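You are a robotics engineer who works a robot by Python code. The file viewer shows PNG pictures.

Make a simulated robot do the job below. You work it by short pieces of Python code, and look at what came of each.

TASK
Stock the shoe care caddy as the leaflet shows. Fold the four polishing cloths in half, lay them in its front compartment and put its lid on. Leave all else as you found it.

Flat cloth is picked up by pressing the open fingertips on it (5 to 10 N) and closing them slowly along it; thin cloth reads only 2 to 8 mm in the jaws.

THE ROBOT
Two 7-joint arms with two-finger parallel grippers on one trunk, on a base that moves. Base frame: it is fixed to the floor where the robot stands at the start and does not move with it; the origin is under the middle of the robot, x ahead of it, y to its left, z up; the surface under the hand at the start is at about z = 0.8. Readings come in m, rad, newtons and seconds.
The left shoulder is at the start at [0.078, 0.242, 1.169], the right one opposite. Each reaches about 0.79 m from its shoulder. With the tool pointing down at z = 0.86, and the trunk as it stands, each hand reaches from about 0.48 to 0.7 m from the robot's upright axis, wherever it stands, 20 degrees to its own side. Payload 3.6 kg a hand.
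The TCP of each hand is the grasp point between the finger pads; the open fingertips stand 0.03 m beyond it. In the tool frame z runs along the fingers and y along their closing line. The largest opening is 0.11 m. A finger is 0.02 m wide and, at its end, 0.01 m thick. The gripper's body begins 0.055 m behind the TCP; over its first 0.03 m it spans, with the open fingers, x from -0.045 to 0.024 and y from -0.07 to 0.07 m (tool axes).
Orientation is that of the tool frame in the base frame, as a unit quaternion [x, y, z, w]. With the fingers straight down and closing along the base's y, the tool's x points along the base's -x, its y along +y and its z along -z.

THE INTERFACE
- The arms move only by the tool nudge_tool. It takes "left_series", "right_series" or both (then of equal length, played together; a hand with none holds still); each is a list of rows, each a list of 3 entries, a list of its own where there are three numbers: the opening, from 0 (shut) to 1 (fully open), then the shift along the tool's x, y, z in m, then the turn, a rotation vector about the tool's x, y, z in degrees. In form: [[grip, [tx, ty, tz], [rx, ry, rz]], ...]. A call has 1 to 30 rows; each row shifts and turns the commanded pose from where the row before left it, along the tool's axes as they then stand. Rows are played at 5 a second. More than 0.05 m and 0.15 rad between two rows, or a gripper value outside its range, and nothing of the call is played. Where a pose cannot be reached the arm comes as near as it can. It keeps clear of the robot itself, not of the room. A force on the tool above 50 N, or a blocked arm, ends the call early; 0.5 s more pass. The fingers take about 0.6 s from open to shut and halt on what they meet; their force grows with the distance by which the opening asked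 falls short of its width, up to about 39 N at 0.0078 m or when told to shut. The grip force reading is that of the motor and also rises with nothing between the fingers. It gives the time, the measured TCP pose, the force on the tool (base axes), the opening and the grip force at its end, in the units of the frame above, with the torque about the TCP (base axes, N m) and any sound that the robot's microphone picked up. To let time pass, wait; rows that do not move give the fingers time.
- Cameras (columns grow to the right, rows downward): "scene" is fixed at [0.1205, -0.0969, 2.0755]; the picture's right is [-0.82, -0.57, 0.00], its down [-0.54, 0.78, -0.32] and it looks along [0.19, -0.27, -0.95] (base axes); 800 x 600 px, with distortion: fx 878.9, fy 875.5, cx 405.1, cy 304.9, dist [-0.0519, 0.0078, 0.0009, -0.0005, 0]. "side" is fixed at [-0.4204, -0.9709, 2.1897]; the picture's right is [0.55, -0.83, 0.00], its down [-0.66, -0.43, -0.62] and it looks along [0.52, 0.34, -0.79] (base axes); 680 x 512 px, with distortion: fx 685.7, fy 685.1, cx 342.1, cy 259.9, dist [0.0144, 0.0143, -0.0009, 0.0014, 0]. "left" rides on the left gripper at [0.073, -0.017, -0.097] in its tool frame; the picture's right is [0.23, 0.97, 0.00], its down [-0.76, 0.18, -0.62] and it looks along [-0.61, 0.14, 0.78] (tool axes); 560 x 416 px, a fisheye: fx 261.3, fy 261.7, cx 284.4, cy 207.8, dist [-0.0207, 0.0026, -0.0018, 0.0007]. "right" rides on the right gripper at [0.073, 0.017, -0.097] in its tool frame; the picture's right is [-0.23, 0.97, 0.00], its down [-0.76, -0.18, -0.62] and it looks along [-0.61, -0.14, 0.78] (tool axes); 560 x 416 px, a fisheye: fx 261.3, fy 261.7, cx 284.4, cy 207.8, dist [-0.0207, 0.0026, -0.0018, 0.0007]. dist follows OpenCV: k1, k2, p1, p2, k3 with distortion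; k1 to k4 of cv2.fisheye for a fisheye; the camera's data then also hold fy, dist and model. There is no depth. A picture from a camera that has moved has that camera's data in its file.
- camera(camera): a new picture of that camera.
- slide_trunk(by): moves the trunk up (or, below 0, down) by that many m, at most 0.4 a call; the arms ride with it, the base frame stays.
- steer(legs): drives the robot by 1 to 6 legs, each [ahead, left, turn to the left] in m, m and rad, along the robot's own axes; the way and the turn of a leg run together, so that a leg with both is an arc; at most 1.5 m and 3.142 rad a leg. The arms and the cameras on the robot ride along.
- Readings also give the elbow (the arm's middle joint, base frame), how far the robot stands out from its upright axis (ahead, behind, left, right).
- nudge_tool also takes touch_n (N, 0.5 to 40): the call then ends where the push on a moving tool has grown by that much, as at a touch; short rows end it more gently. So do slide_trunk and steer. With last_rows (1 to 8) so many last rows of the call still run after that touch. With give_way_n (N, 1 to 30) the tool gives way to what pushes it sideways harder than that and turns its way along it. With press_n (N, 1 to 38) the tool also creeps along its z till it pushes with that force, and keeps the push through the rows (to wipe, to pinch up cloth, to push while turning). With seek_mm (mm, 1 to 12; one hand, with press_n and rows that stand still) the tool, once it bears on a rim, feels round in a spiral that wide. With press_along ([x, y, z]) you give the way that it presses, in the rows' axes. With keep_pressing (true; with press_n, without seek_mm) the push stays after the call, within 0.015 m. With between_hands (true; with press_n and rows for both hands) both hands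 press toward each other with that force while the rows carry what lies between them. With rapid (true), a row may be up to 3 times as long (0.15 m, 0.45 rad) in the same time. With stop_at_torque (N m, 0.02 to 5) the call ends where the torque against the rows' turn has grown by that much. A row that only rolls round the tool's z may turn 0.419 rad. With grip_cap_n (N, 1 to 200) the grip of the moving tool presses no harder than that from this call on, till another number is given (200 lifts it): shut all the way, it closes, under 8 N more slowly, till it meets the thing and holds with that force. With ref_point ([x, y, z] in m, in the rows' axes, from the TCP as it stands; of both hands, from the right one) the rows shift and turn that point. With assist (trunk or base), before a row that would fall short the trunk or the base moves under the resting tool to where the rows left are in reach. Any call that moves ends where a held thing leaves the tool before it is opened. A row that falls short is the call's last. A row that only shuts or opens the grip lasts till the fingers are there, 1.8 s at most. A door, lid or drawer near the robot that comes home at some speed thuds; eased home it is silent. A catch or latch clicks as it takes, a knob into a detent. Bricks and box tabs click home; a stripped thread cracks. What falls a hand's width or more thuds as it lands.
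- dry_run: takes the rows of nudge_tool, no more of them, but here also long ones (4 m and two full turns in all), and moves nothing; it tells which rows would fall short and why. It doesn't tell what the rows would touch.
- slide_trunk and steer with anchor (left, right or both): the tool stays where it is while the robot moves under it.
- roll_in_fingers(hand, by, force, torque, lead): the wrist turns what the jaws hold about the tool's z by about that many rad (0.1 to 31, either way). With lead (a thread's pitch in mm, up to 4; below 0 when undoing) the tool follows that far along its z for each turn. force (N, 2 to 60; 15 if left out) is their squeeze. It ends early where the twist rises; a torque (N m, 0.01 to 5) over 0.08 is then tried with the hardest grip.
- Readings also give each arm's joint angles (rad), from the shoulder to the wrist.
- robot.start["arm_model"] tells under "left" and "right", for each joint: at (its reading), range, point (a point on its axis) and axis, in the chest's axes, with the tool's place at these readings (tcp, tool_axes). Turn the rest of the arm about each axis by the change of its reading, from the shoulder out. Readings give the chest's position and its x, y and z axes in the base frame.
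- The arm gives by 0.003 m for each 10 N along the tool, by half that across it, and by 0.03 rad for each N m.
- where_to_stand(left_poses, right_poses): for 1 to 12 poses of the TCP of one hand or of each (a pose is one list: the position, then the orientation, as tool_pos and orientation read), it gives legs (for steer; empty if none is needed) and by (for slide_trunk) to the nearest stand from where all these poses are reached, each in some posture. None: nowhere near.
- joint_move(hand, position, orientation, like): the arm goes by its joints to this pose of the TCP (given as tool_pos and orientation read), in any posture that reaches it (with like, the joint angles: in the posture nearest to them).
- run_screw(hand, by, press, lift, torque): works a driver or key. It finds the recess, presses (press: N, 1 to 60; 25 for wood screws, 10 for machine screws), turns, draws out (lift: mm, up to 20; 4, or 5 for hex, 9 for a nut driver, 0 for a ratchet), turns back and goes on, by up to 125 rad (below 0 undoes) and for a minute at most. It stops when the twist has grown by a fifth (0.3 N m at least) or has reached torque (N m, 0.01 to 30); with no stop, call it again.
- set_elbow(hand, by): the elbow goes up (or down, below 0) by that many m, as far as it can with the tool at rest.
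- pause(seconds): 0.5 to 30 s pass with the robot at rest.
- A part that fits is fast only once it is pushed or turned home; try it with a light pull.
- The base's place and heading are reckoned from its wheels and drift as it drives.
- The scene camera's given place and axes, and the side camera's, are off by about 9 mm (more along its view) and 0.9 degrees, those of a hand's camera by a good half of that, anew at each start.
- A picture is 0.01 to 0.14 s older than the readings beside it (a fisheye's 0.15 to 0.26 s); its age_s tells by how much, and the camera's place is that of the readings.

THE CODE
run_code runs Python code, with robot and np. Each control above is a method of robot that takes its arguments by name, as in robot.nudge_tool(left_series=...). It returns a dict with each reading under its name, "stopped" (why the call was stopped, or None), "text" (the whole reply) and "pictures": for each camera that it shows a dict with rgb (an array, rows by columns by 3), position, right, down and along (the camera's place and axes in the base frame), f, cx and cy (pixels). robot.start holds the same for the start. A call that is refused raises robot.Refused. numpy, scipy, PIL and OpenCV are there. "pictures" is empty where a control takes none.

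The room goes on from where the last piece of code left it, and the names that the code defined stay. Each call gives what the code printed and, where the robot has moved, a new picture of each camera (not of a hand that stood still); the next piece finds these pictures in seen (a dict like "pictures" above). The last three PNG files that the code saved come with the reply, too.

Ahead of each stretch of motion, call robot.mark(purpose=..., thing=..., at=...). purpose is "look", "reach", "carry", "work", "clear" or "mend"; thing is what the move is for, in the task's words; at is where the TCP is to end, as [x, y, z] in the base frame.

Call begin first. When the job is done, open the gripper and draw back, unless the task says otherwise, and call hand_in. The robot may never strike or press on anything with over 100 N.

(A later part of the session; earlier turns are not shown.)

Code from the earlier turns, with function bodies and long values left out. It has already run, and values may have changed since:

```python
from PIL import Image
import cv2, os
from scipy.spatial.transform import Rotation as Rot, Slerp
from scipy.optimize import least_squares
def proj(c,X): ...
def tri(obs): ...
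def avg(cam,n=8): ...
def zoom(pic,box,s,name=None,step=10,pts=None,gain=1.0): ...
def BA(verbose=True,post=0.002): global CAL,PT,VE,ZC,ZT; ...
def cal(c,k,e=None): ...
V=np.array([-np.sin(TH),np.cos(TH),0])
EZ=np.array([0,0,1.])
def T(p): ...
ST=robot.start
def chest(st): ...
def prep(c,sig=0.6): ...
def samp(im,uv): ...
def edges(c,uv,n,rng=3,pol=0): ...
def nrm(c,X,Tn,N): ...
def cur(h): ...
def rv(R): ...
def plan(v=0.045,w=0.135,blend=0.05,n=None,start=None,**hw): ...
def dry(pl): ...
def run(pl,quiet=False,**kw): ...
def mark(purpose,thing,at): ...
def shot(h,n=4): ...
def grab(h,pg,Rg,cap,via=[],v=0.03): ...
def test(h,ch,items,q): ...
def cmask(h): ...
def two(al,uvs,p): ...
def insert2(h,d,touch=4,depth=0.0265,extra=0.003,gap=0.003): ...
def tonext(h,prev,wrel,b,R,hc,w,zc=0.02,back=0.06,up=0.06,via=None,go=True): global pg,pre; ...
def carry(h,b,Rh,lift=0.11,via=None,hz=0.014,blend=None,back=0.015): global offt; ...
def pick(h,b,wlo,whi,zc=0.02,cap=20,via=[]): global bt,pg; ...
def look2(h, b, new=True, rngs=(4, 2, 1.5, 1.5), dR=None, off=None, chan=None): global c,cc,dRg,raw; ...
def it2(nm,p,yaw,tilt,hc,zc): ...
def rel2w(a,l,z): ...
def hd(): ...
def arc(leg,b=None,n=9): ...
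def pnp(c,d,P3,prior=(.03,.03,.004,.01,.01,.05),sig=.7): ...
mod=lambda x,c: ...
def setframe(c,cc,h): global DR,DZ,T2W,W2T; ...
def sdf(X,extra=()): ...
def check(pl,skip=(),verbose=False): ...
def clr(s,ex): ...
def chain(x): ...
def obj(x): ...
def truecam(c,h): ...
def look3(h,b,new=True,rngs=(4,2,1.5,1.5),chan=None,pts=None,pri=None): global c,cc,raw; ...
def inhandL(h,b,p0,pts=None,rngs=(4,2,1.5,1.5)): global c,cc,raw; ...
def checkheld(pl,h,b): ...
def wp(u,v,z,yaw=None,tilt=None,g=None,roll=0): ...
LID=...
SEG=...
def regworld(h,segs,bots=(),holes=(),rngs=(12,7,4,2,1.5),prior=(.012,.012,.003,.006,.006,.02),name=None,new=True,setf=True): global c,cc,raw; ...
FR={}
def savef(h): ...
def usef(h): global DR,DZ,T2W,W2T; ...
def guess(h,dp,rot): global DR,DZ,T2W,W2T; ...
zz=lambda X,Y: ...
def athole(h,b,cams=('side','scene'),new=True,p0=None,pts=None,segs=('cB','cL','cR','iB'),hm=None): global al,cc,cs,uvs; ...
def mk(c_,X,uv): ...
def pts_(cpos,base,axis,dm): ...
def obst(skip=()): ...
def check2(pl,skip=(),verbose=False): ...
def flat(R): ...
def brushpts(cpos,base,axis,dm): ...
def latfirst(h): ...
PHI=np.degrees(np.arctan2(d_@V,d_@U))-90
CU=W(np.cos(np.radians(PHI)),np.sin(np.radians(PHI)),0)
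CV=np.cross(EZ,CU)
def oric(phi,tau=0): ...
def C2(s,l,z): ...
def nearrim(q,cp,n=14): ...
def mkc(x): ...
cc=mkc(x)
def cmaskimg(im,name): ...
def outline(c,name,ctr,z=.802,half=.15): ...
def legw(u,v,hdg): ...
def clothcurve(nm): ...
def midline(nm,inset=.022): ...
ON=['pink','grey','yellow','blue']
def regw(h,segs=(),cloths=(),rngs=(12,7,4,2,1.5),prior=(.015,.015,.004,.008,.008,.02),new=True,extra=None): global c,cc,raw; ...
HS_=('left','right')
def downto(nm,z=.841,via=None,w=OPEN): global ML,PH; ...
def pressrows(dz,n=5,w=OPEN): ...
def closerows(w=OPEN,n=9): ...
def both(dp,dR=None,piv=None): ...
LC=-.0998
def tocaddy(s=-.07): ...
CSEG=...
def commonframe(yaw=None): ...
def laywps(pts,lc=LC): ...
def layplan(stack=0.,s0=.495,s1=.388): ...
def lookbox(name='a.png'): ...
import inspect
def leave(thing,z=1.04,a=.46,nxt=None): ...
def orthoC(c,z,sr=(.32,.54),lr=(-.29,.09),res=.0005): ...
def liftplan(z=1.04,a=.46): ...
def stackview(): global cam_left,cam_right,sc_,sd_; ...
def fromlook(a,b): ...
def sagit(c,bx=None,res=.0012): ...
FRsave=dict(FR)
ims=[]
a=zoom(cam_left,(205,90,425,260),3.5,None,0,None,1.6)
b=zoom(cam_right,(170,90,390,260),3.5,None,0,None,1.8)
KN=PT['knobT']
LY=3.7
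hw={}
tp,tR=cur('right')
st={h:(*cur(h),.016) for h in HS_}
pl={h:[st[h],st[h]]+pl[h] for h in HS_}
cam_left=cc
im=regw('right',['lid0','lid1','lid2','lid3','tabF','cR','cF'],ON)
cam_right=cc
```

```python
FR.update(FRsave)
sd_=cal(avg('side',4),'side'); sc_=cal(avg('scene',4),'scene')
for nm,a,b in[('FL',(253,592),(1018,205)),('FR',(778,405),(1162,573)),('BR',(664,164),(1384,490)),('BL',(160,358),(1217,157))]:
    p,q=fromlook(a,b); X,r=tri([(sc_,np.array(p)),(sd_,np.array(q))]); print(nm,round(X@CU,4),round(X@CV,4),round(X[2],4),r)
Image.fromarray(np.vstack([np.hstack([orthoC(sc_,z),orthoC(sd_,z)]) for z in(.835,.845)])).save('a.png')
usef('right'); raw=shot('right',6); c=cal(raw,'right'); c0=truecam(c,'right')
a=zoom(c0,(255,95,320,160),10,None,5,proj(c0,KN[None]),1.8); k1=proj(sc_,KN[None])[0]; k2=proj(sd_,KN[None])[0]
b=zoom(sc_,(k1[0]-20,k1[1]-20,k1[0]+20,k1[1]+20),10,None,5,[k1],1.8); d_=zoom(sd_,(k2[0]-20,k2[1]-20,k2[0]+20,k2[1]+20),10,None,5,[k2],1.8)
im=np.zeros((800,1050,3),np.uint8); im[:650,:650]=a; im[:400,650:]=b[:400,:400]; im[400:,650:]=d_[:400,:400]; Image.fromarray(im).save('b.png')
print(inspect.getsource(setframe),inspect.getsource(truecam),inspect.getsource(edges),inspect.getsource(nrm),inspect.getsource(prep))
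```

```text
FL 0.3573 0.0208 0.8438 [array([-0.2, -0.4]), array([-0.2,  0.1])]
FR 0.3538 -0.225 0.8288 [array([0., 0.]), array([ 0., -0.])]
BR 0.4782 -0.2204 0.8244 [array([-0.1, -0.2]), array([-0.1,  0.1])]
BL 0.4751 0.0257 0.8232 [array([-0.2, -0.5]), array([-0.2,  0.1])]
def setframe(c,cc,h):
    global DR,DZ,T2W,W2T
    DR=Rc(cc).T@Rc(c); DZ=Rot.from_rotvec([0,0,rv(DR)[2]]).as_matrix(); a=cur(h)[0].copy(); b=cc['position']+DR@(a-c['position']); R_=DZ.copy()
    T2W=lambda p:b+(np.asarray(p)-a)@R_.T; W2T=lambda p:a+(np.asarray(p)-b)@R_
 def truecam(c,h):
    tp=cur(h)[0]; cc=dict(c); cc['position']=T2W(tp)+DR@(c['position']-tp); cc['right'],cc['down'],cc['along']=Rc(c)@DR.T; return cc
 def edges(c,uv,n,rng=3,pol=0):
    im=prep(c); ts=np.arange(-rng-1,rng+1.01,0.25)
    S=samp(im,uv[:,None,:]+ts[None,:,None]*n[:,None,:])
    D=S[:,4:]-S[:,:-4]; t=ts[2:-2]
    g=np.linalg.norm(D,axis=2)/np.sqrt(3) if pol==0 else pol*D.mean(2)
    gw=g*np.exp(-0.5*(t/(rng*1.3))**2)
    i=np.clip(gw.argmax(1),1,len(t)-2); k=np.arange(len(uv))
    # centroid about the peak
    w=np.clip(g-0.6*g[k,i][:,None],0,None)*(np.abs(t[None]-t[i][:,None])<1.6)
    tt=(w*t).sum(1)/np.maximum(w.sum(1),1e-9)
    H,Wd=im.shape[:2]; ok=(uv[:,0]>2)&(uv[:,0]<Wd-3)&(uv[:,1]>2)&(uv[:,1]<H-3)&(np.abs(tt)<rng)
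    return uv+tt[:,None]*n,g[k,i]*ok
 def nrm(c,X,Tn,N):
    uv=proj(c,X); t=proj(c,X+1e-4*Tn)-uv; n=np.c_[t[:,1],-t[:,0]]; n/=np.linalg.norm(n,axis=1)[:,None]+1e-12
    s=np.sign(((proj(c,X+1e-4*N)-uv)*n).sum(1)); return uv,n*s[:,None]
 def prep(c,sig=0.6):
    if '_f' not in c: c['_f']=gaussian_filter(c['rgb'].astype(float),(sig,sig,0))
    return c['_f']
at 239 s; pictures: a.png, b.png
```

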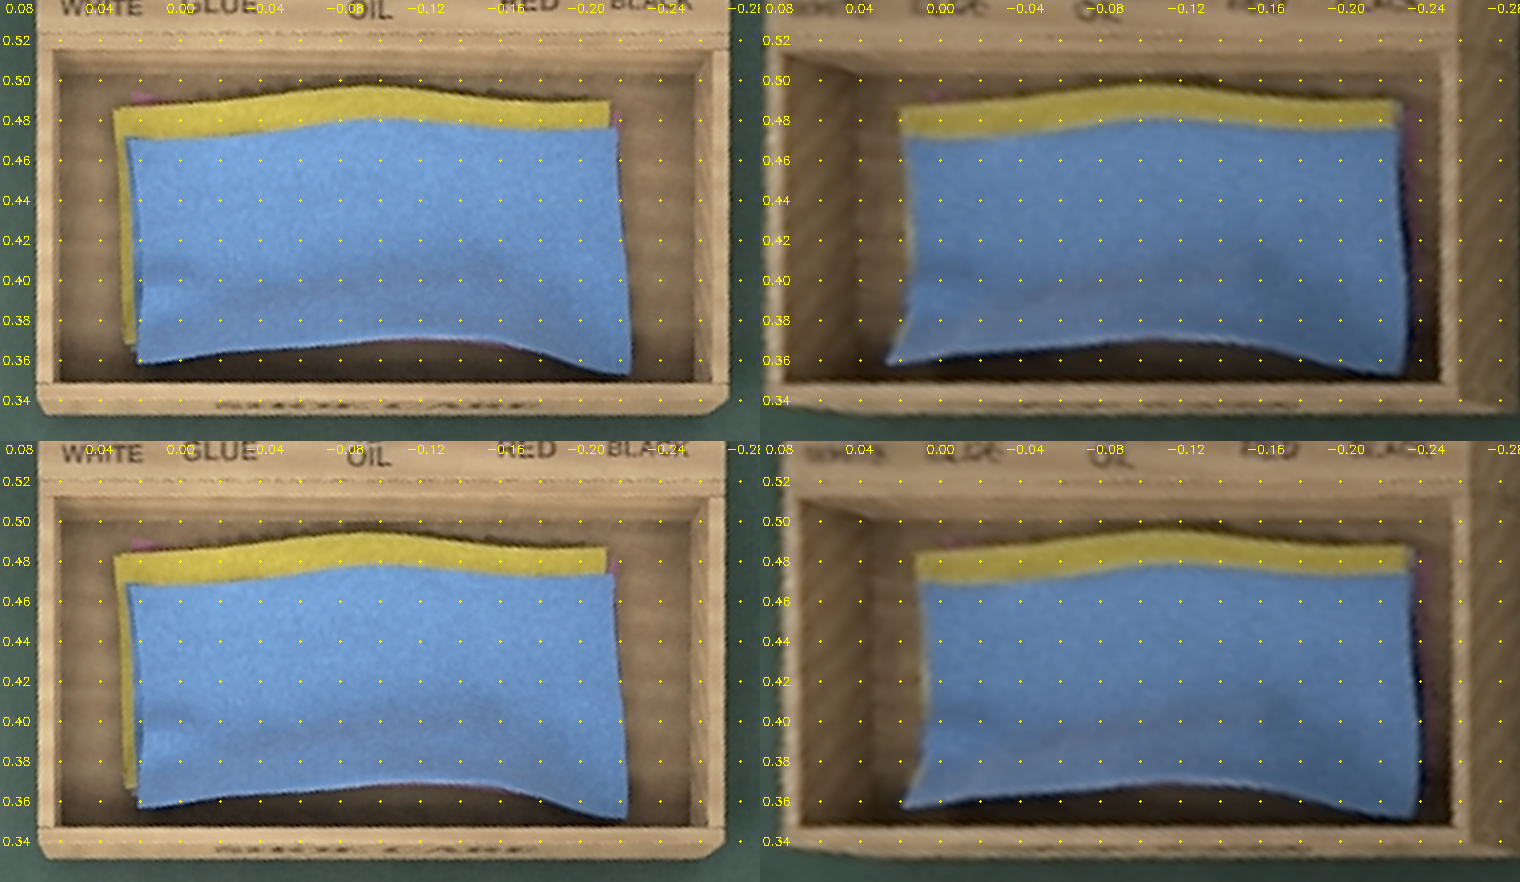

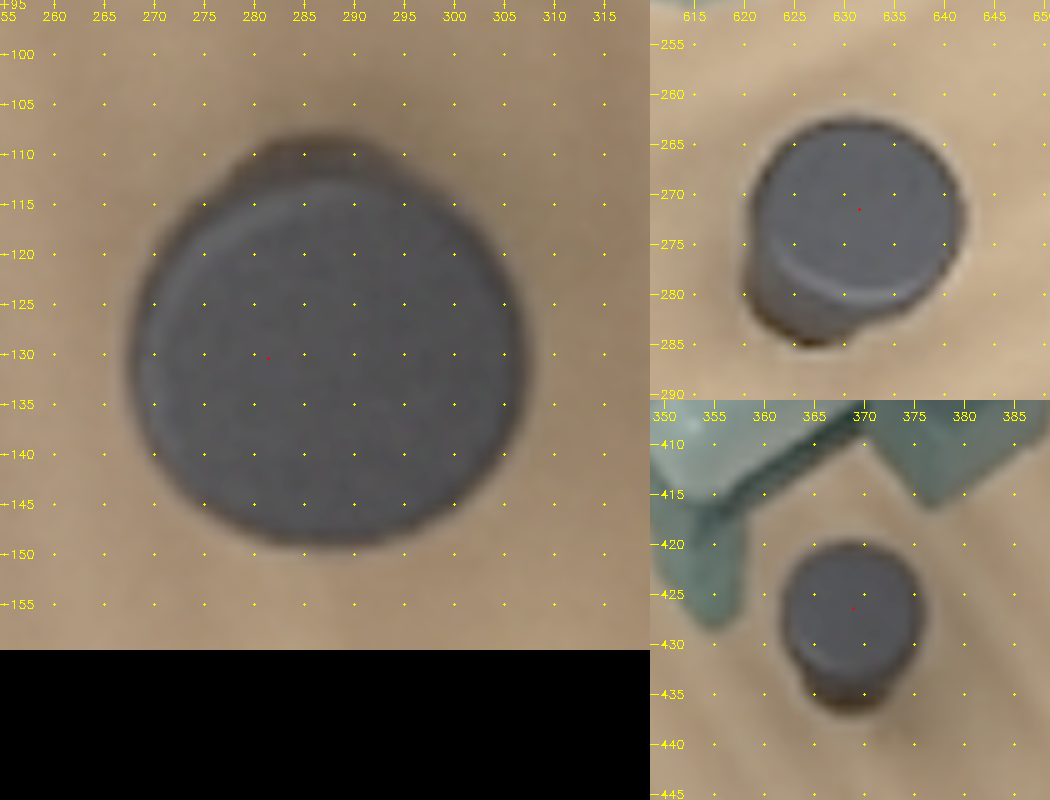

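```python
_cc0=clothcurve
def clothcurve(nm):
    if nm!='knob': return _cc0(nm)
    t=np.linspace(0,2*np.pi,40,endpoint=False); N=np.c_[np.cos(t),np.sin(t),0*t]; return KN-EZ*.003+N*.015,N,np.cross(EZ,N)
usef('right'); im=regw('right',['lid0','lid1','lid2','lid3','tabF'],['knob']); cam_right=cc
Image.fromarray(np.hstack([zoom(cc,(130,0,420,270),2.6,None,0,None,1.3)[:650],zoom(cc,(255,95,320,160),10,None,5,proj(cc,clothcurve('knob')[0]),1.8)])).save('a.png')
tp,tR=cur('right'); print('knob - TCP',T(KN-T2W(tp)),'lid centre - knob',T(np.mean(LID,0)-KN) if np.shape(LID)[1]==3 else np.mean(LID,0))
print(LID)
```

```text
reg right step [-0.0034  0.0026 -0.0035] med 0.11 64 | true TCP [ 0.3926 -0.5654  0.9327] true-told [ 0.0146  0.008  -0.004 ] DR [-0.25  1.52  1.16] base [-0.0761 -0.105 ]
knob - TCP [ 0.0028 -0.0026 -0.0924] lid centre - knob [-0.0002  0.0002 -0.0315]
[array([ 0.0969, -0.4904,  0.8075]), array([ 0.2642, -0.5555,  0.808 ]), array([ 0.1404, -0.8725,  0.81  ]), array([-0.0269, -0.8074,  0.8096])]
at 239 s; pictures: a.png
```

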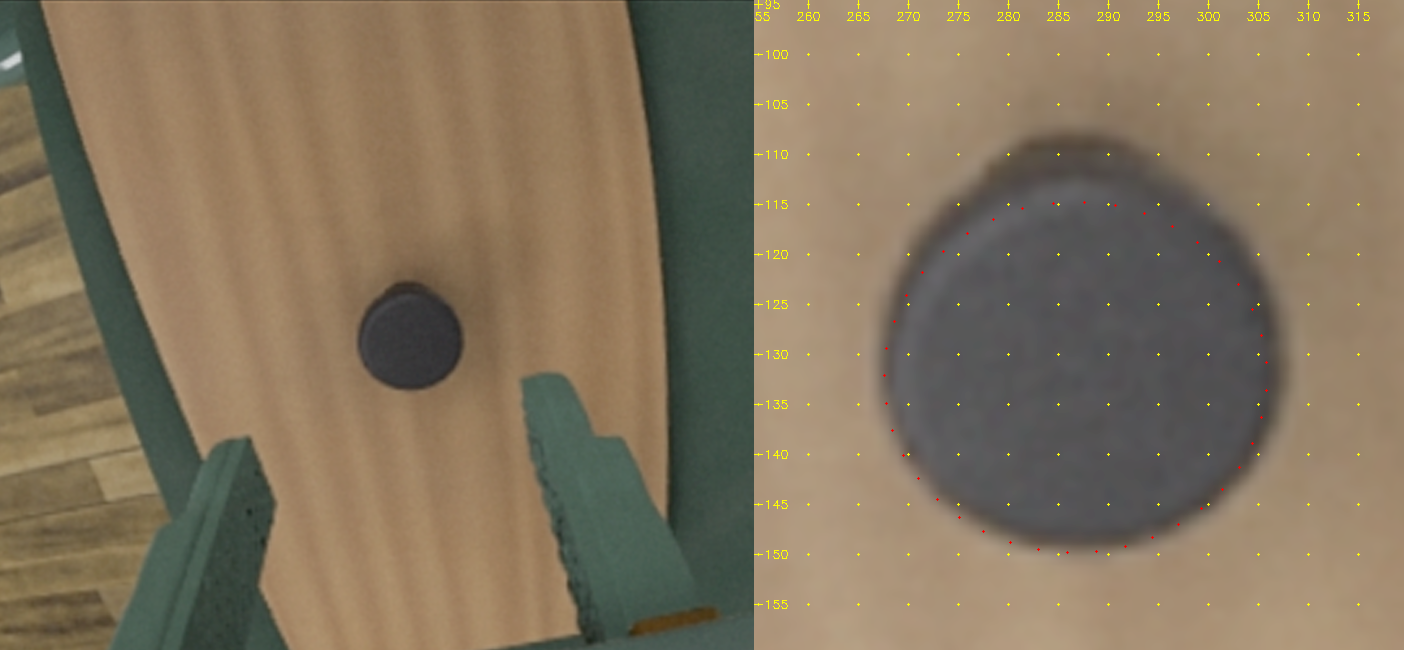

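```python
usef('right'); pg=W2T(KN+V*.0015+EZ*(.848-KN[2])); Rg=cur('right')[1]
mark('reach','lid',pg); o=grab('right',pg,Rg,200,v=.025)
im=regw('right',['lid0','lid1','lid2','lid3','tabF'],[],prior=(.003,.003,.002,.004,.004,.01)); cam_right=cc; Image.fromarray(im).save('a.png')
```

```text
t 241.8 stopped: None
  | right joints allow a turn about the tool's z of: [4.712, -1.222]
  right T [ 0.3818 -0.5745  0.8515] F [2.3, -0.5, 1.7] Tq [-0.02, -0.03, -0.01] w 0.0311 gf 39.4 elb [ 0.119 -0.624  1.165] q [1.765, 0.976, -2.058, 1.44, -1.84, 1.29, -1.693]
  err right [ 0.0011 -0.0001 -0.0005] [-0.48  0.09 -0.01]
 reg right step [0.001  0.0001 0.0004] med 0.08 36 | true TCP [ 0.3978 -0.5667  0.848 ] true-told [ 0.0159  0.0079 -0.0035] DR [-0.42  1.54  1.32] base [-0.076  -0.1064]
at 242 s; pictures: scene, right, side, a.png
```

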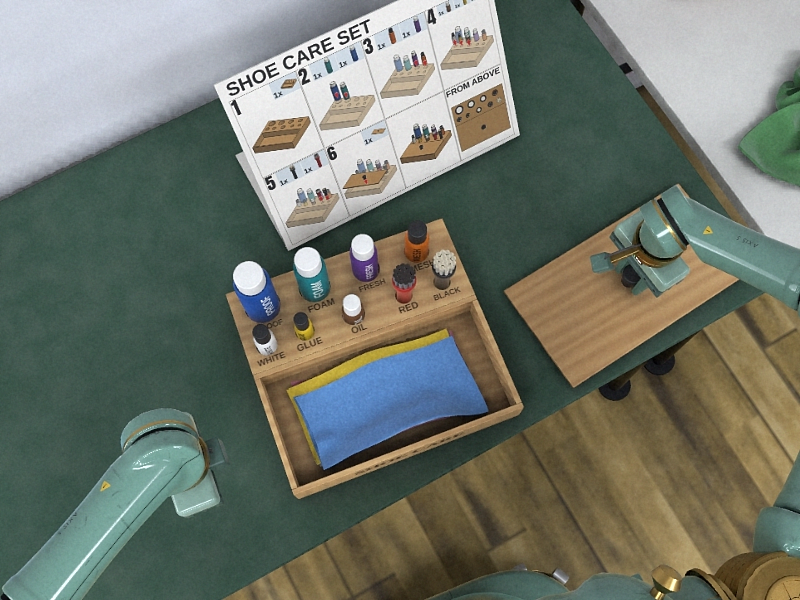

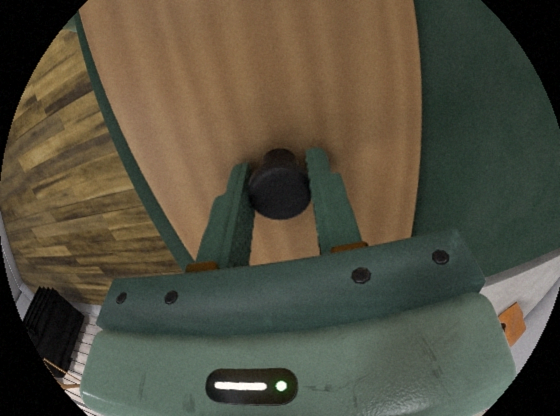

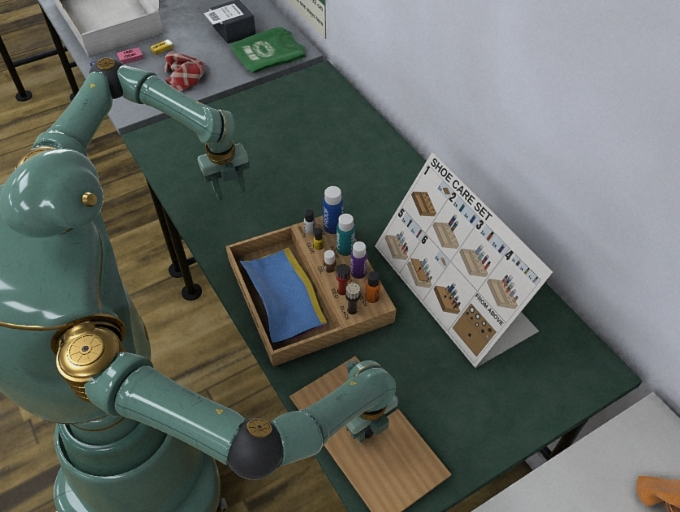

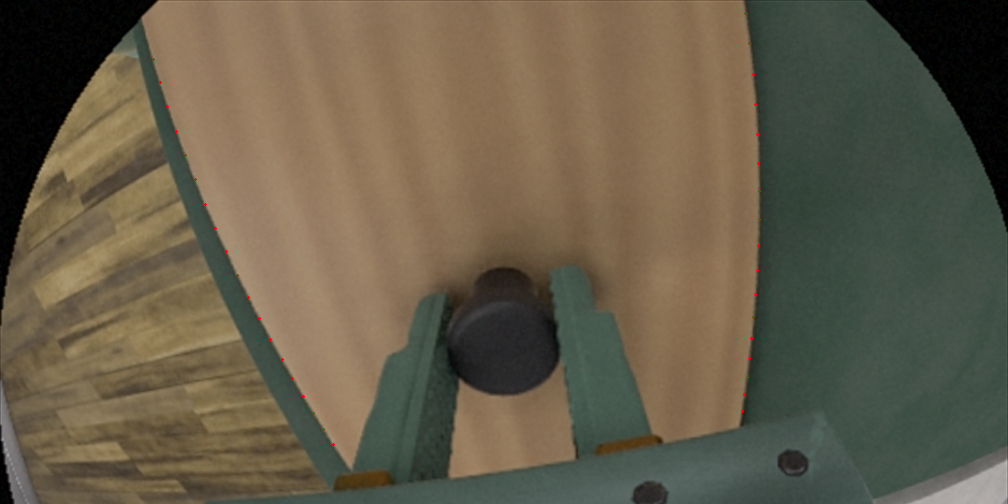

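```python
LIDa=np.array(LID); LW=(np.linalg.norm(LIDa[1]-LIDa[0])+np.linalg.norm(LIDa[2]-LIDa[3]))/2; LL=(np.linalg.norm(LIDa[2]-LIDa[1])+np.linalg.norm(LIDa[3]-LIDa[0]))/2; print(LW,LL)
RC=np.c_[CU,CV,EZ]
def lidpts(x,n=40):
    # x: s,l,z(top),roll,pitch,yaw in the caddy frame
    R=RC@Rot.from_rotvec(x[3:6]).as_matrix(); c_=C2(*x[:3]); w,l=(LW,LL) if len(x)==6 else x[6:8]; P_=[];N=[];Tn=[];I=[]
    for i,(nn,a,b) in enumerate([((1,0),w,l),((-1,0),w,l),((0,1),l,w),((0,-1),l,w)]):
        nn=np.array([*nn,0.]); t=np.cross(EZ,nn); m=n if i<2 else n//2+4; tt=np.linspace(-.47,.47,m)[:,None]
        P_.append(c_+(nn*a/2+tt*b*t)@R.T); N.append(np.tile(R@nn,(m,1))); Tn.append(np.tile(R@t,(m,1))); I+= [i]*m
    return np.vstack(P_),np.vstack(N),np.vstack(Tn),np.array(I)
def woodish(c,uv):
    s=samp(prep(c),uv[:,None,:])[:,0]; return (s[:,0]>s[:,1]*1.08)&(s[:,1]>s[:,2]*1.05)
def fitlid(x0,cams,rngs=(5,3,1.5,1.2),prior=(.01,.01,.004,.02,.02,.05),gmin=4,use=None):
    x=np.array(x0,float)
    for rng in rngs:
        X,N,Tn,I=lidpts(x); D=[]
        for k,c in enumerate(cams):
            uv,n=nrm(c,X,Tn,N); e,g=edges(c,uv,n,rng); ok=(g>gmin)&woodish(c,e-n*2.5)&woodish(c,e-n*6)
            if use is not None: ok&=np.isin(I,use[k])
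            D.append((c,e,n,ok))
        f=lambda y:np.concatenate([((proj(c,lidpts(y)[0])-e)*n).sum(1)[ok] for c,e,n,ok in D]+[(y-x0)/np.array(prior)*.3])
        s=least_squares(f,x,loss='cauchy',f_scale=.35,x_scale=.001); x=s.x
    X,N,Tn,I=lidpts(x)
    for c,e,n,ok in D:
        r=((proj(c,X)-e)*n).sum(1); print('  ',[(nm,int((ok&(I==i)).sum()),round(float(np.median(r[ok&(I==i)])),2) if (ok&(I==i)).any() else None) for i,nm in enumerate('BFLR')])
    print(' lid s,l,z',x[:3].round(4),'rpy',np.degrees(x[3:6]).round(2),x[6:].round(4)); return x,D
sd_=cal(avg('side',4),'side'); sc_=cal(avg('scene',4),'scene')
x0=np.array([KN@CU-.002,KN@CV,.809,0,0,np.radians(LY-PHI)]); xl,D=fitlid(x0,[sc_,sd_])
tp0,tR0=cur('right'); usef('right'); print('TCP s,l,z',T2W(tp0)@RC)
```

```text
0.1795191047623408 0.3403221761666828
   [('B', 24, -0.08), ('F', 38, -0.08), ('L', 24, -0.12), ('R', 0, None)]
   [('B', 21, -0.11), ('F', 24, -0.0), ('L', 20, -0.07), ('R', 17, -0.23)]
 lid s,l,z [ 0.4673 -0.5072  0.8083] rpy [ 0.37 -1.38 11.7 ] []
TCP s,l,z [ 0.4735 -0.5051  0.848 ]
at 242 s; pictures: none, as the robot has not moved
```

```python
xl,D=fitlid(np.r_[xl[:2],.809,0,0,xl[5]],[sc_,sd_],prior=(.01,.01,.001,.001,.001,.05))
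Rend=Rot.from_rotvec([0,0,-xl[5]]).as_matrix()@tR0
def lp(s,l,dz): return tp0+(s-xl[0])*CU+(l-xl[1])*CV+dz*EZ
SL=.338+LW/2
pl=plan(v=.03,blend=[.03,.05,.04],right=[(lp(xl[0]-.008,xl[1],.07),Rot.from_rotvec([0,0,-xl[5]*.25]).as_matrix()@tR0,None),(lp(.422,-.40,.09),Rend,None),(lp(.423,LC-.03,.088),Rend,None),(lp(SL-.001,LC,.068),Rend,None)])
print(check2(pl,skip=('knob',))); dry(pl)
for p,R,g in pl['right']:
    d=(p-tp0)@RC; x=np.r_[xl[:3]+d,0,0,xl[5]+rv(R@tR0.T)[2]]; X=lidpts(x)[0]@RC; inl=(X[:,1]>-.275)&(X[:,1]<.075)
    print(x[:3].round(3),np.degrees(x[5]).round(1),'over caddy' if inl.any() else '', 'max s there %.3f'%X[inl,0].max() if inl.any() else '')
```

```text
[('B', 24, -0.1), ('F', 37, -0.06), ('L', 24, -0.12), ('R', 0, None)]
   [('B', 21, -0.07), ('F', 24, -0.05), ('L', 20, -0.16), ('R', 17, -0.31)]
 lid s,l,z [ 0.4672 -0.5073  0.8089] rpy [ 0.06 -1.23 11.65] []
 check right 18 rows; near {'table': 0.026} ik err 0.0000 margin 0.56
0.026
every row is in reach
[ 0.466 -0.507  0.821] 11.2  
[ 0.463 -0.507  0.844] 10.2  
[ 0.458 -0.501  0.872] 8.8  
[ 0.449 -0.476  0.885] 6.2  
[ 0.439 -0.449  0.89 ] 4.0 over caddy max s there 0.511
[ 0.431 -0.421  0.894] 1.7 over caddy max s there 0.516
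[ 0.425 -0.392  0.897] 0.0 over caddy max s there 0.515
[ 0.422 -0.362  0.898] 0.0 over caddy max s there 0.512
[ 0.422 -0.333  0.898] 0.0 over caddy max s there 0.512
[ 0.422 -0.303  0.898] 0.0 over caddy max s there 0.512
[ 0.422 -0.273  0.898] 0.0 over caddy max s there 0.512
[ 0.423 -0.244  0.898] 0.0 over caddy max s there 0.512
[ 0.423 -0.214  0.898] 0.0 over caddy max s there 0.512
[ 0.423 -0.184  0.897] 0.0 over caddy max s there 0.513
[ 0.423 -0.155  0.896] 0.0 over caddy max s there 0.513
[ 0.424 -0.126  0.891] 0.0 over caddy max s there 0.514
[ 0.426 -0.108  0.882] 0.0 over caddy max s there 0.516
[ 0.427 -0.1    0.877] 0.0 over caddy max s there 0.517
at 242 s; pictures: scene, side
```

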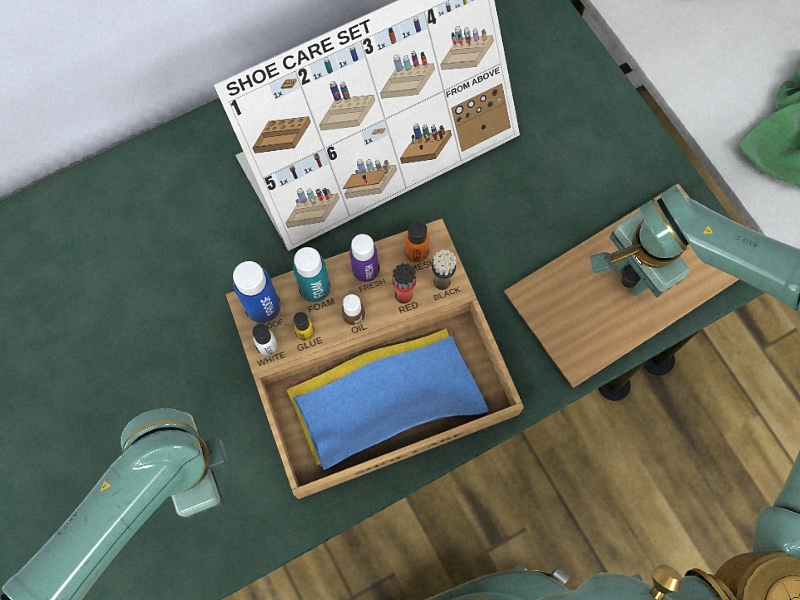

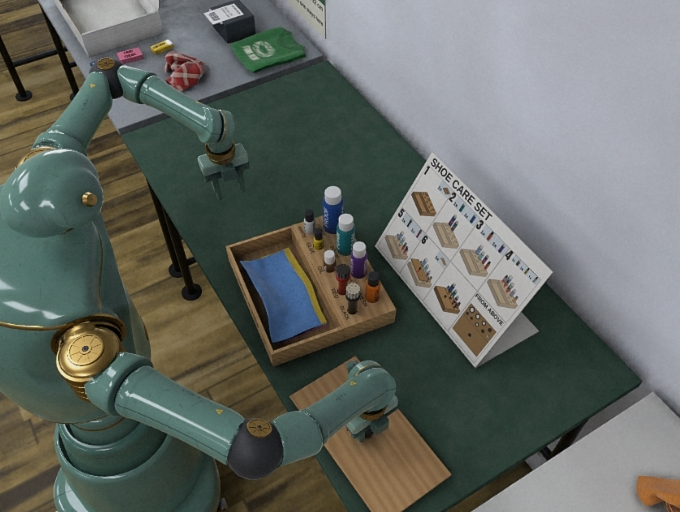

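```python
Rend=Rot.from_rotvec(CV*np.radians(1.1)).as_matrix()@Rot.from_rotvec([0,0,-xl[5]]).as_matrix()@tR0
pl=plan(v=.03,blend=[.03,.05,.04],right=[(lp(xl[0]-.008,xl[1],.08),Rot.from_rotvec([0,0,-xl[5]*.25]).as_matrix()@tR0,None),(lp(.422,-.40,.095),Rend,None),(lp(.423,LC-.03,.09),Rend,None),(lp(SL-.001,LC,.070),Rend,None)])
mark('carry','lid',lp(SL,LC,.053)); run(pl); lookbox()
```

```text
t 246.0 stopped: None
  | right joints allow a turn about the tool's z of: [4.014, -2.269]
  right T [ 0.3985 -0.1655  0.9216] F [-0.3, -0.2, -3.5] Tq [0.02, -0.05, -0.01] w 0.0311 gf 39.1 elb [ 0.267 -0.416  1.184] q [1.785, 0.141, -1.843, 1.499, -1.944, 1.55, -0.684]
  err right [-0.0006 -0.0001  0.0001] [ 0.38  0.15 -0.02]
at 246 s; pictures: scene, right, side, a.png
```

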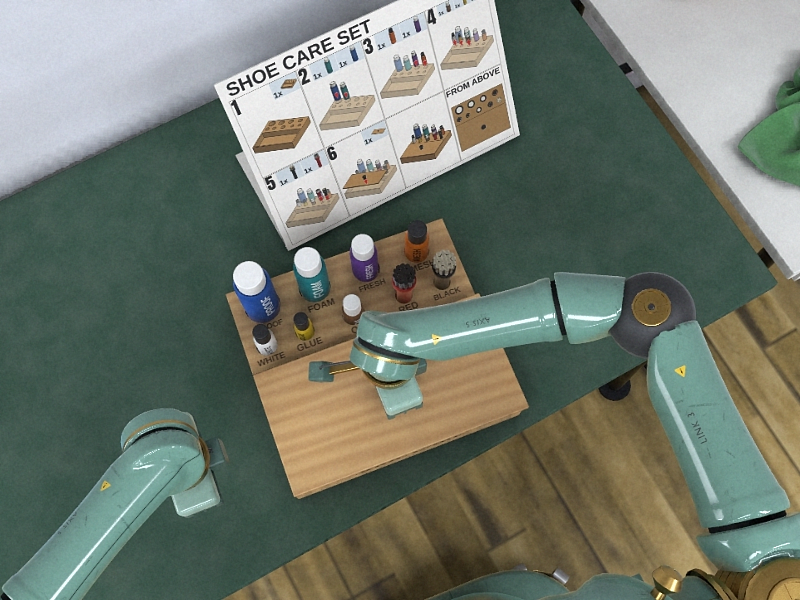

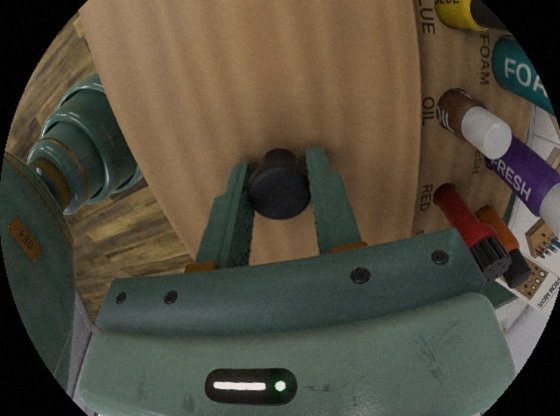

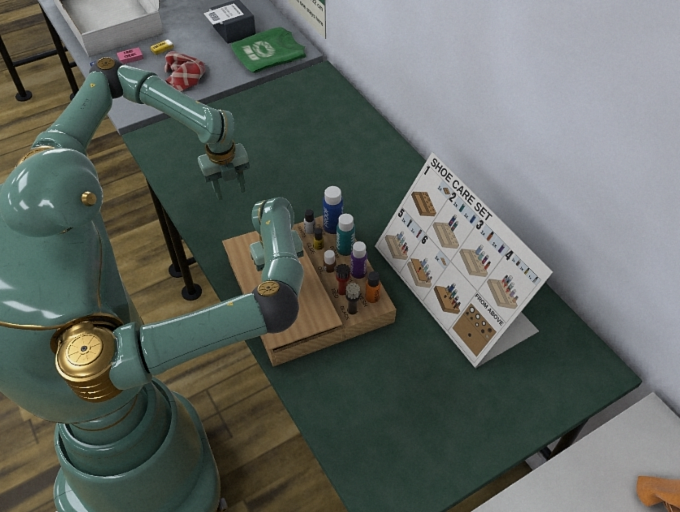

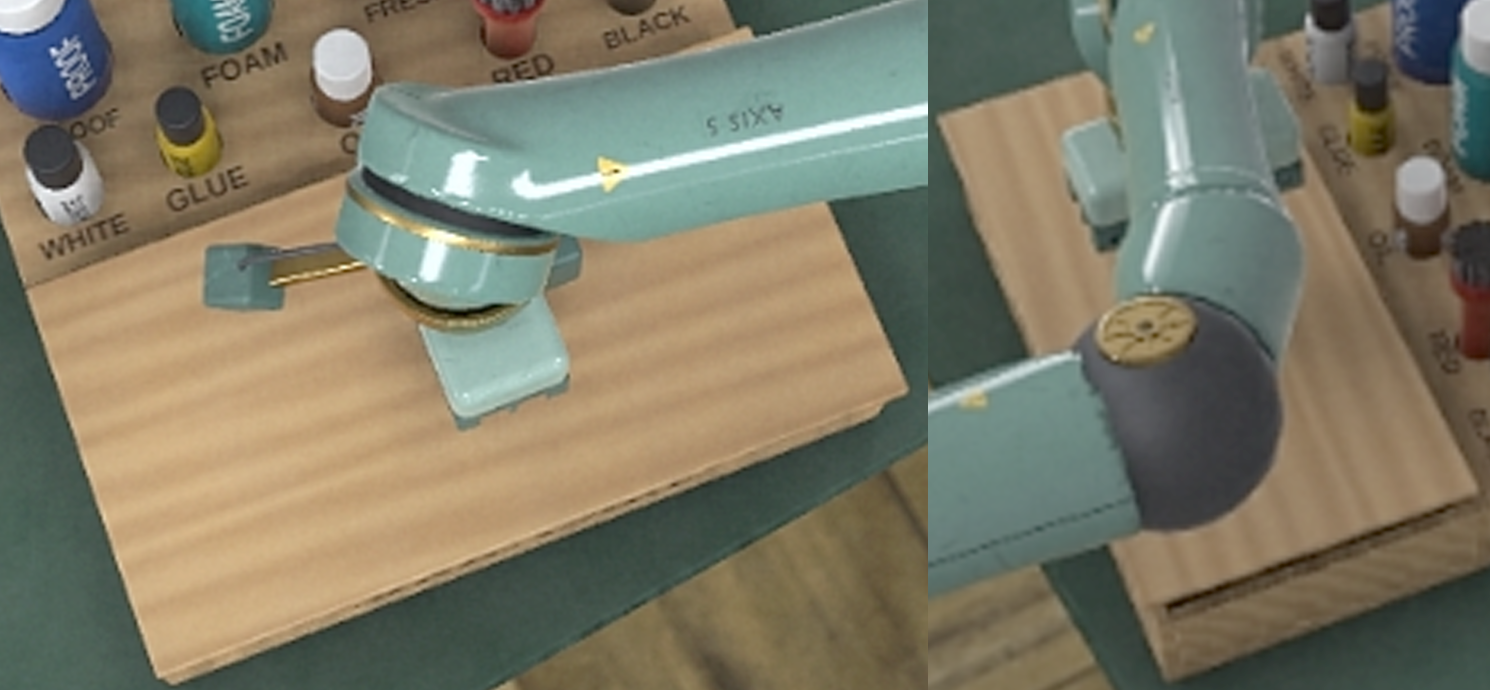

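```python
sd_=cal(avg('side',6),'side'); sc_=cal(avg('scene',6),'scene')
xh,D=fitlid(np.array([SL-.004,LC-.002,.878,0,0,0]),[sc_,sd_],rngs=(4,2.5,1.5,1.2))
a=zoom(sc_,(240,280,540,510),3,None,0,proj(sc_,lidpts(xh)[0]),1.2); b=zoom(sd_,(212,212,352,365),4.5,None,0,proj(sd_,lidpts(xh)[0]),1.4); Image.fromarray(np.hstack([a[:680],b[:680]])).save('a.png')
rl=shot('left',6); rr=shot('right',6)
Image.fromarray(np.vstack([zoom(rl,(200,130,480,290),4,None,0,None,1.5)])).save('b.png')
print('target',SL,LC)
```

```text
[('B', 17, 0.07), ('F', 40, 0.06), ('L', 24, -0.05), ('R', 12, -0.04)]
   [('B', 26, -0.12), ('F', 24, -0.82), ('L', 12, -0.01), ('R', 24, -0.04)]
 lid s,l,z [ 0.4208 -0.1012  0.8788] rpy [0.2  0.94 0.12] []
target 0.4277595523811704 -0.0998
at 246 s; pictures: a.png, b.png
```

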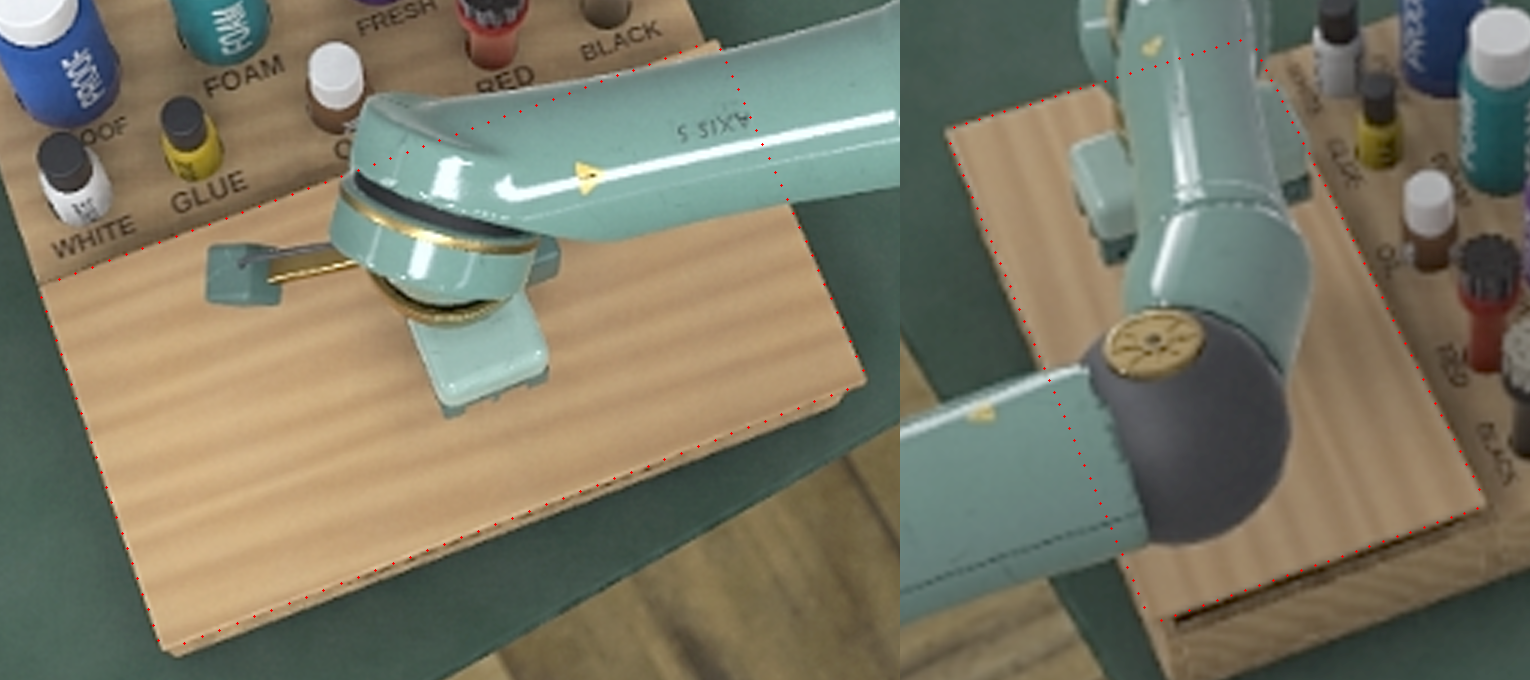

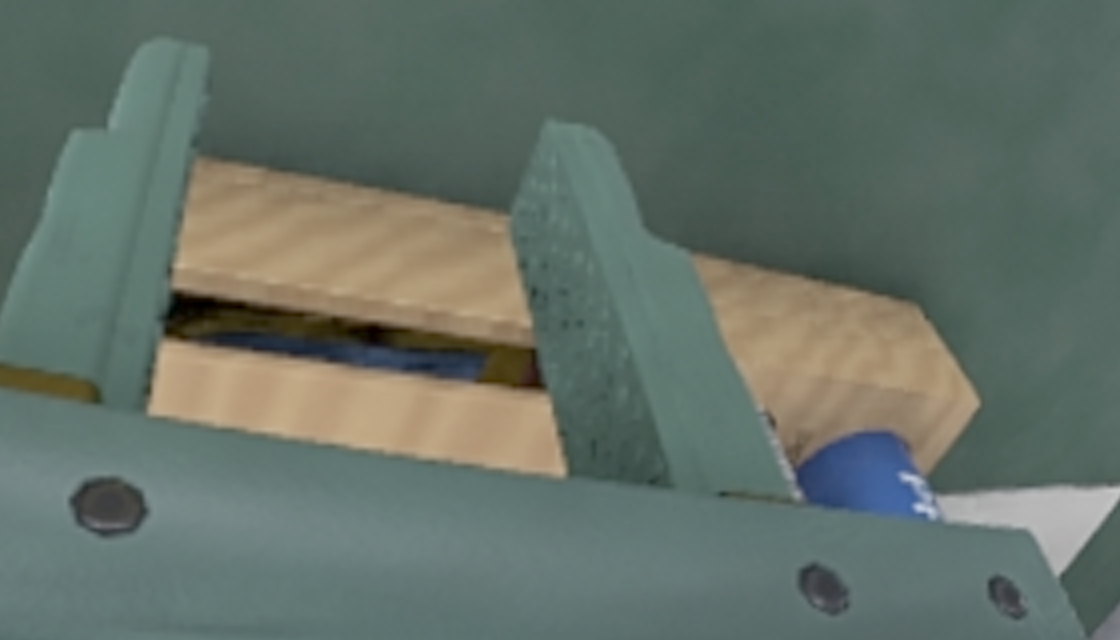

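```python
for use in([[0,2,3],[0,1,2,3]],[[0,2,3],[0,1,2]],[[0,1,2,3],[0,1,2,3]]):
    x_,D=fitlid(np.array([.4218,LC-.0015,.878,0,0,0]),[sc_,sd_],rngs=(2,1.5,1.2),use=use)
x_,D=fitlid(np.array([.4218,LC-.0015,.878,0,0,0,LW,LL]),[sc_,sd_],rngs=(2,1.5,1.2),use=[[0,2,3],[0,1,2,3]],prior=(.01,.01,.004,.02,.02,.05,.002,.002))
def strip(c,z,sr,lr,res=.00025): 
    ss=np.arange(sr[1],sr[0],-res); ls=np.arange(lr[1],lr[0],-res); S_,L_=np.meshgrid(ss,ls,indexing='ij'); X=S_[...,None]*CU+L_[...,None]*CV+z*EZ
    uv=proj(c,X.reshape(-1,3)).reshape(len(ss),len(ls),2).astype(np.float32); o=cv2.remap(c['rgb'],uv[...,0],uv[...,1],cv2.INTER_CUBIC); o=np.ascontiguousarray(o)
    for s in np.arange(np.ceil(sr[0]*100)/100,sr[1],.01):
        Y=int(round((sr[1]-s)/res)); cv2.putText(o,'%.2f'%s,(2,Y+4),0,0.4,(255,255,0),1)
        for l in np.arange(-.28,.09,.01): cv2.circle(o,(int(round((lr[1]-l)/res)),Y),1,(255,0,0),-1)
    for l in np.arange(-.28,.09,.04): cv2.putText(o,'%.2f'%l,(int((lr[1]-l)/res)-14,12),0,0.4,(255,255,0),1)
    return o
Image.fromarray(np.vstack([strip(c_,.8785,sr,(-.29,.09)) for sr in((.495,.53),(.315,.35)) for c_ in(sc_,sd_)])).save('a.png')
for k in('iF','iB','iL','iR','cF','cL','cR'): print(k,(SEG[k][0]@RC).round(4),(SEG[k][1]@RC).round(4))
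```

```text
[('B', 17, 0.03), ('F', 0, None), ('L', 24, -0.08), ('R', 12, -0.07)]
   [('B', 26, -0.16), ('F', 25, -0.71), ('L', 12, 0.04), ('R', 24, -0.08)]
 lid s,l,z [ 0.4204 -0.1013  0.8791] rpy [0.26 0.43 0.14] []
   [('B', 17, 0.06), ('F', 0, None), ('L', 24, 0.04), ('R', 12, 0.11)]
   [('B', 26, -0.16), ('F', 25, -0.3), ('L', 12, -0.12), ('R', 0, None)]
 lid s,l,z [ 0.4195 -0.1011  0.8808] rpy [-0.21 -0.73  0.02] []
   [('B', 17, 0.06), ('F', 40, 0.06), ('L', 24, -0.05), ('R', 12, -0.04)]
   [('B', 26, -0.12), ('F', 24, -0.82), ('L', 12, -0.01), ('R', 24, -0.04)]
 lid s,l,z [ 0.4208 -0.1012  0.8788] rpy [0.2  0.94 0.12] []
   [('B', 17, 0.1), ('F', 0, None), ('L', 24, -0.01), ('R', 12, -0.0)]
   [('B', 26, -0.09), ('F', 25, 0.02), ('L', 12, -0.02), ('R', 24, -0.02)]
 lid s,l,z [ 0.4198 -0.1012  0.8785] rpy [0.1  1.14 0.08] [0.1819 0.3405]
iF [0.346  0.0623 0.8551] [ 0.346  -0.2619  0.8551]
iB [0.5091 0.0623 0.8551] [ 0.5091 -0.2619  0.8551]
iL [0.5091 0.0623 0.8551] [0.346  0.0623 0.8551]
iR [ 0.5091 -0.2619  0.8551] [ 0.346  -0.2619  0.8551]
cF [ 0.3378 -0.2697  0.8551] [0.3385 0.0706 0.8551]
cL [0.3385 0.0706 0.8551] [0.6479 0.0706 0.8551]
cR [ 0.6479 -0.2708  0.8551] [ 0.3378 -0.2697  0.8551]
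at 246 s; pictures: a.png
```

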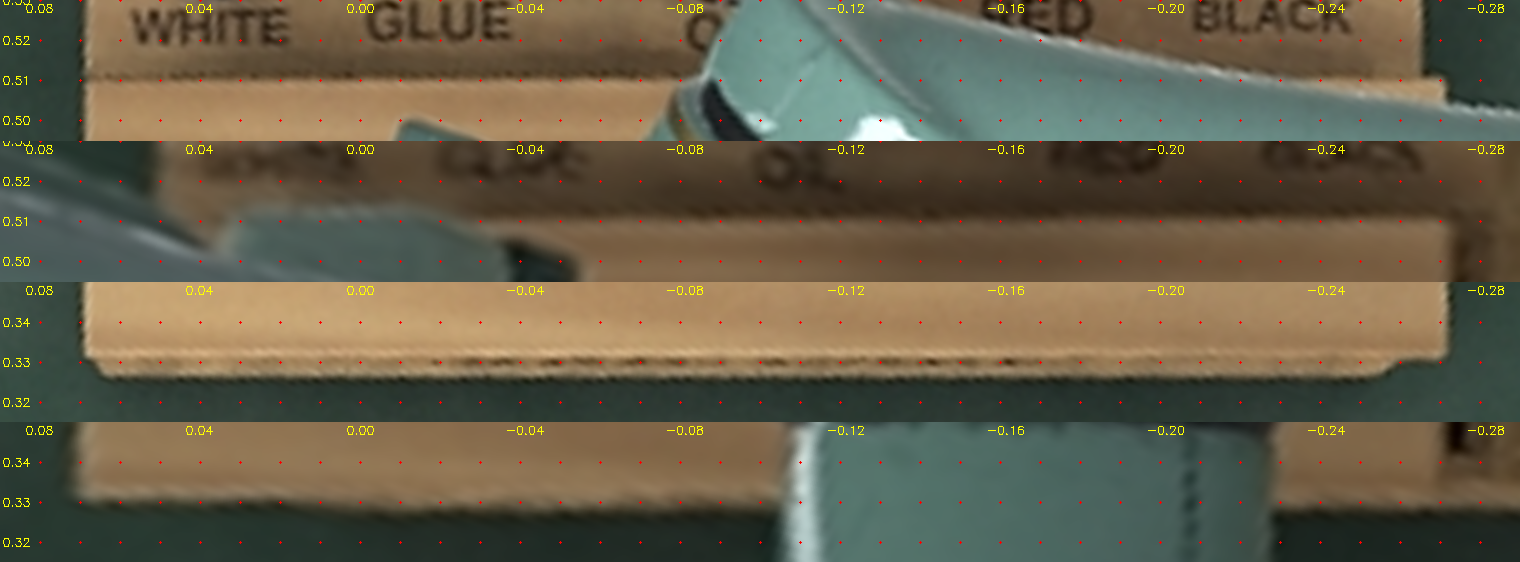

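```python
tp1,tR1=cur('right'); dR=Rot.from_rotvec(CV*np.radians(-.8)+CU*np.radians(-.15)+EZ*np.radians(-.12)).as_matrix()
c1=tp1-EZ*.039; pA=c1+(.4276-.4208)*CU+(LC+.1012)*CV+dR@(EZ*.039); RA=dR@tR1
pl={'right':[(tp1+(pA-tp1)*.55-EZ*.002,Slerp([0,1],Rot.from_matrix([tR1,RA]))(.55).as_matrix(),0.),(pA-EZ*.005,RA,0.)]+[(pA-EZ*d,RA,0.) for d in(.008,.011,.0135,.016,.018,.020,.022,.0235)]}
mark('carry','lid',pA-EZ*.02); o=run(pl,touch_n=4.5); print('went down',tp1[2]-cur('right')[0][2])
sd_=cal(avg('side',6),'side'); sc_=cal(avg('scene',6),'scene')
xs_,D=fitlid(np.array([.4276,LC,.8785-(tp1[2]-cur('right')[0][2]),0,0,0]),[sc_,sd_],rngs=(2.5,1.5,1.2))
lookbox(); Image.fromarray(zoom(shot('left',6),(200,130,480,290),4,None,0,None,1.5)).save('b.png')
```

```text
t 248.3 stopped: stopped in row 9 (right hand): the force on the tool changed by as much as was asked; the commanded pose now lies on the row's line, as far along as the tool got
  | right joints allow a turn about the tool's z of: [4.014, -2.269]
  | stopped in row 9 (right hand): the force on the tool changed by as much as was asked; the commanded pose now lies on the row's line, as far along as the tool got
  right T [ 0.405  -0.1655  0.9038] F [-2.0, -0.4, -5.3] Tq [0.06, 0.09, -0.01] w 0.0311 gf 39.2 elb [ 0.268 -0.411  1.173] q [1.754, 0.126, -1.862, 1.468, -1.972, 1.513, -0.672]
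  err right [ 0.0001 -0.0006  0.0057] [-0.13 -0.3  -0.14]
went down 0.017799999999999927
   [('B', 18, 0.11), ('F', 33, 0.12), ('L', 24, 0.08), ('R', 13, 0.09)]
   [('B', 26, -0.04), ('F', 23, -0.46), ('L', 12, -0.06), ('R', 24, 0.04)]
 lid s,l,z [ 0.4275 -0.0996  0.8613] rpy [-0.07  0.34 -0.27] []
at 248 s; pictures: scene, right, side, a.png, b.png
```

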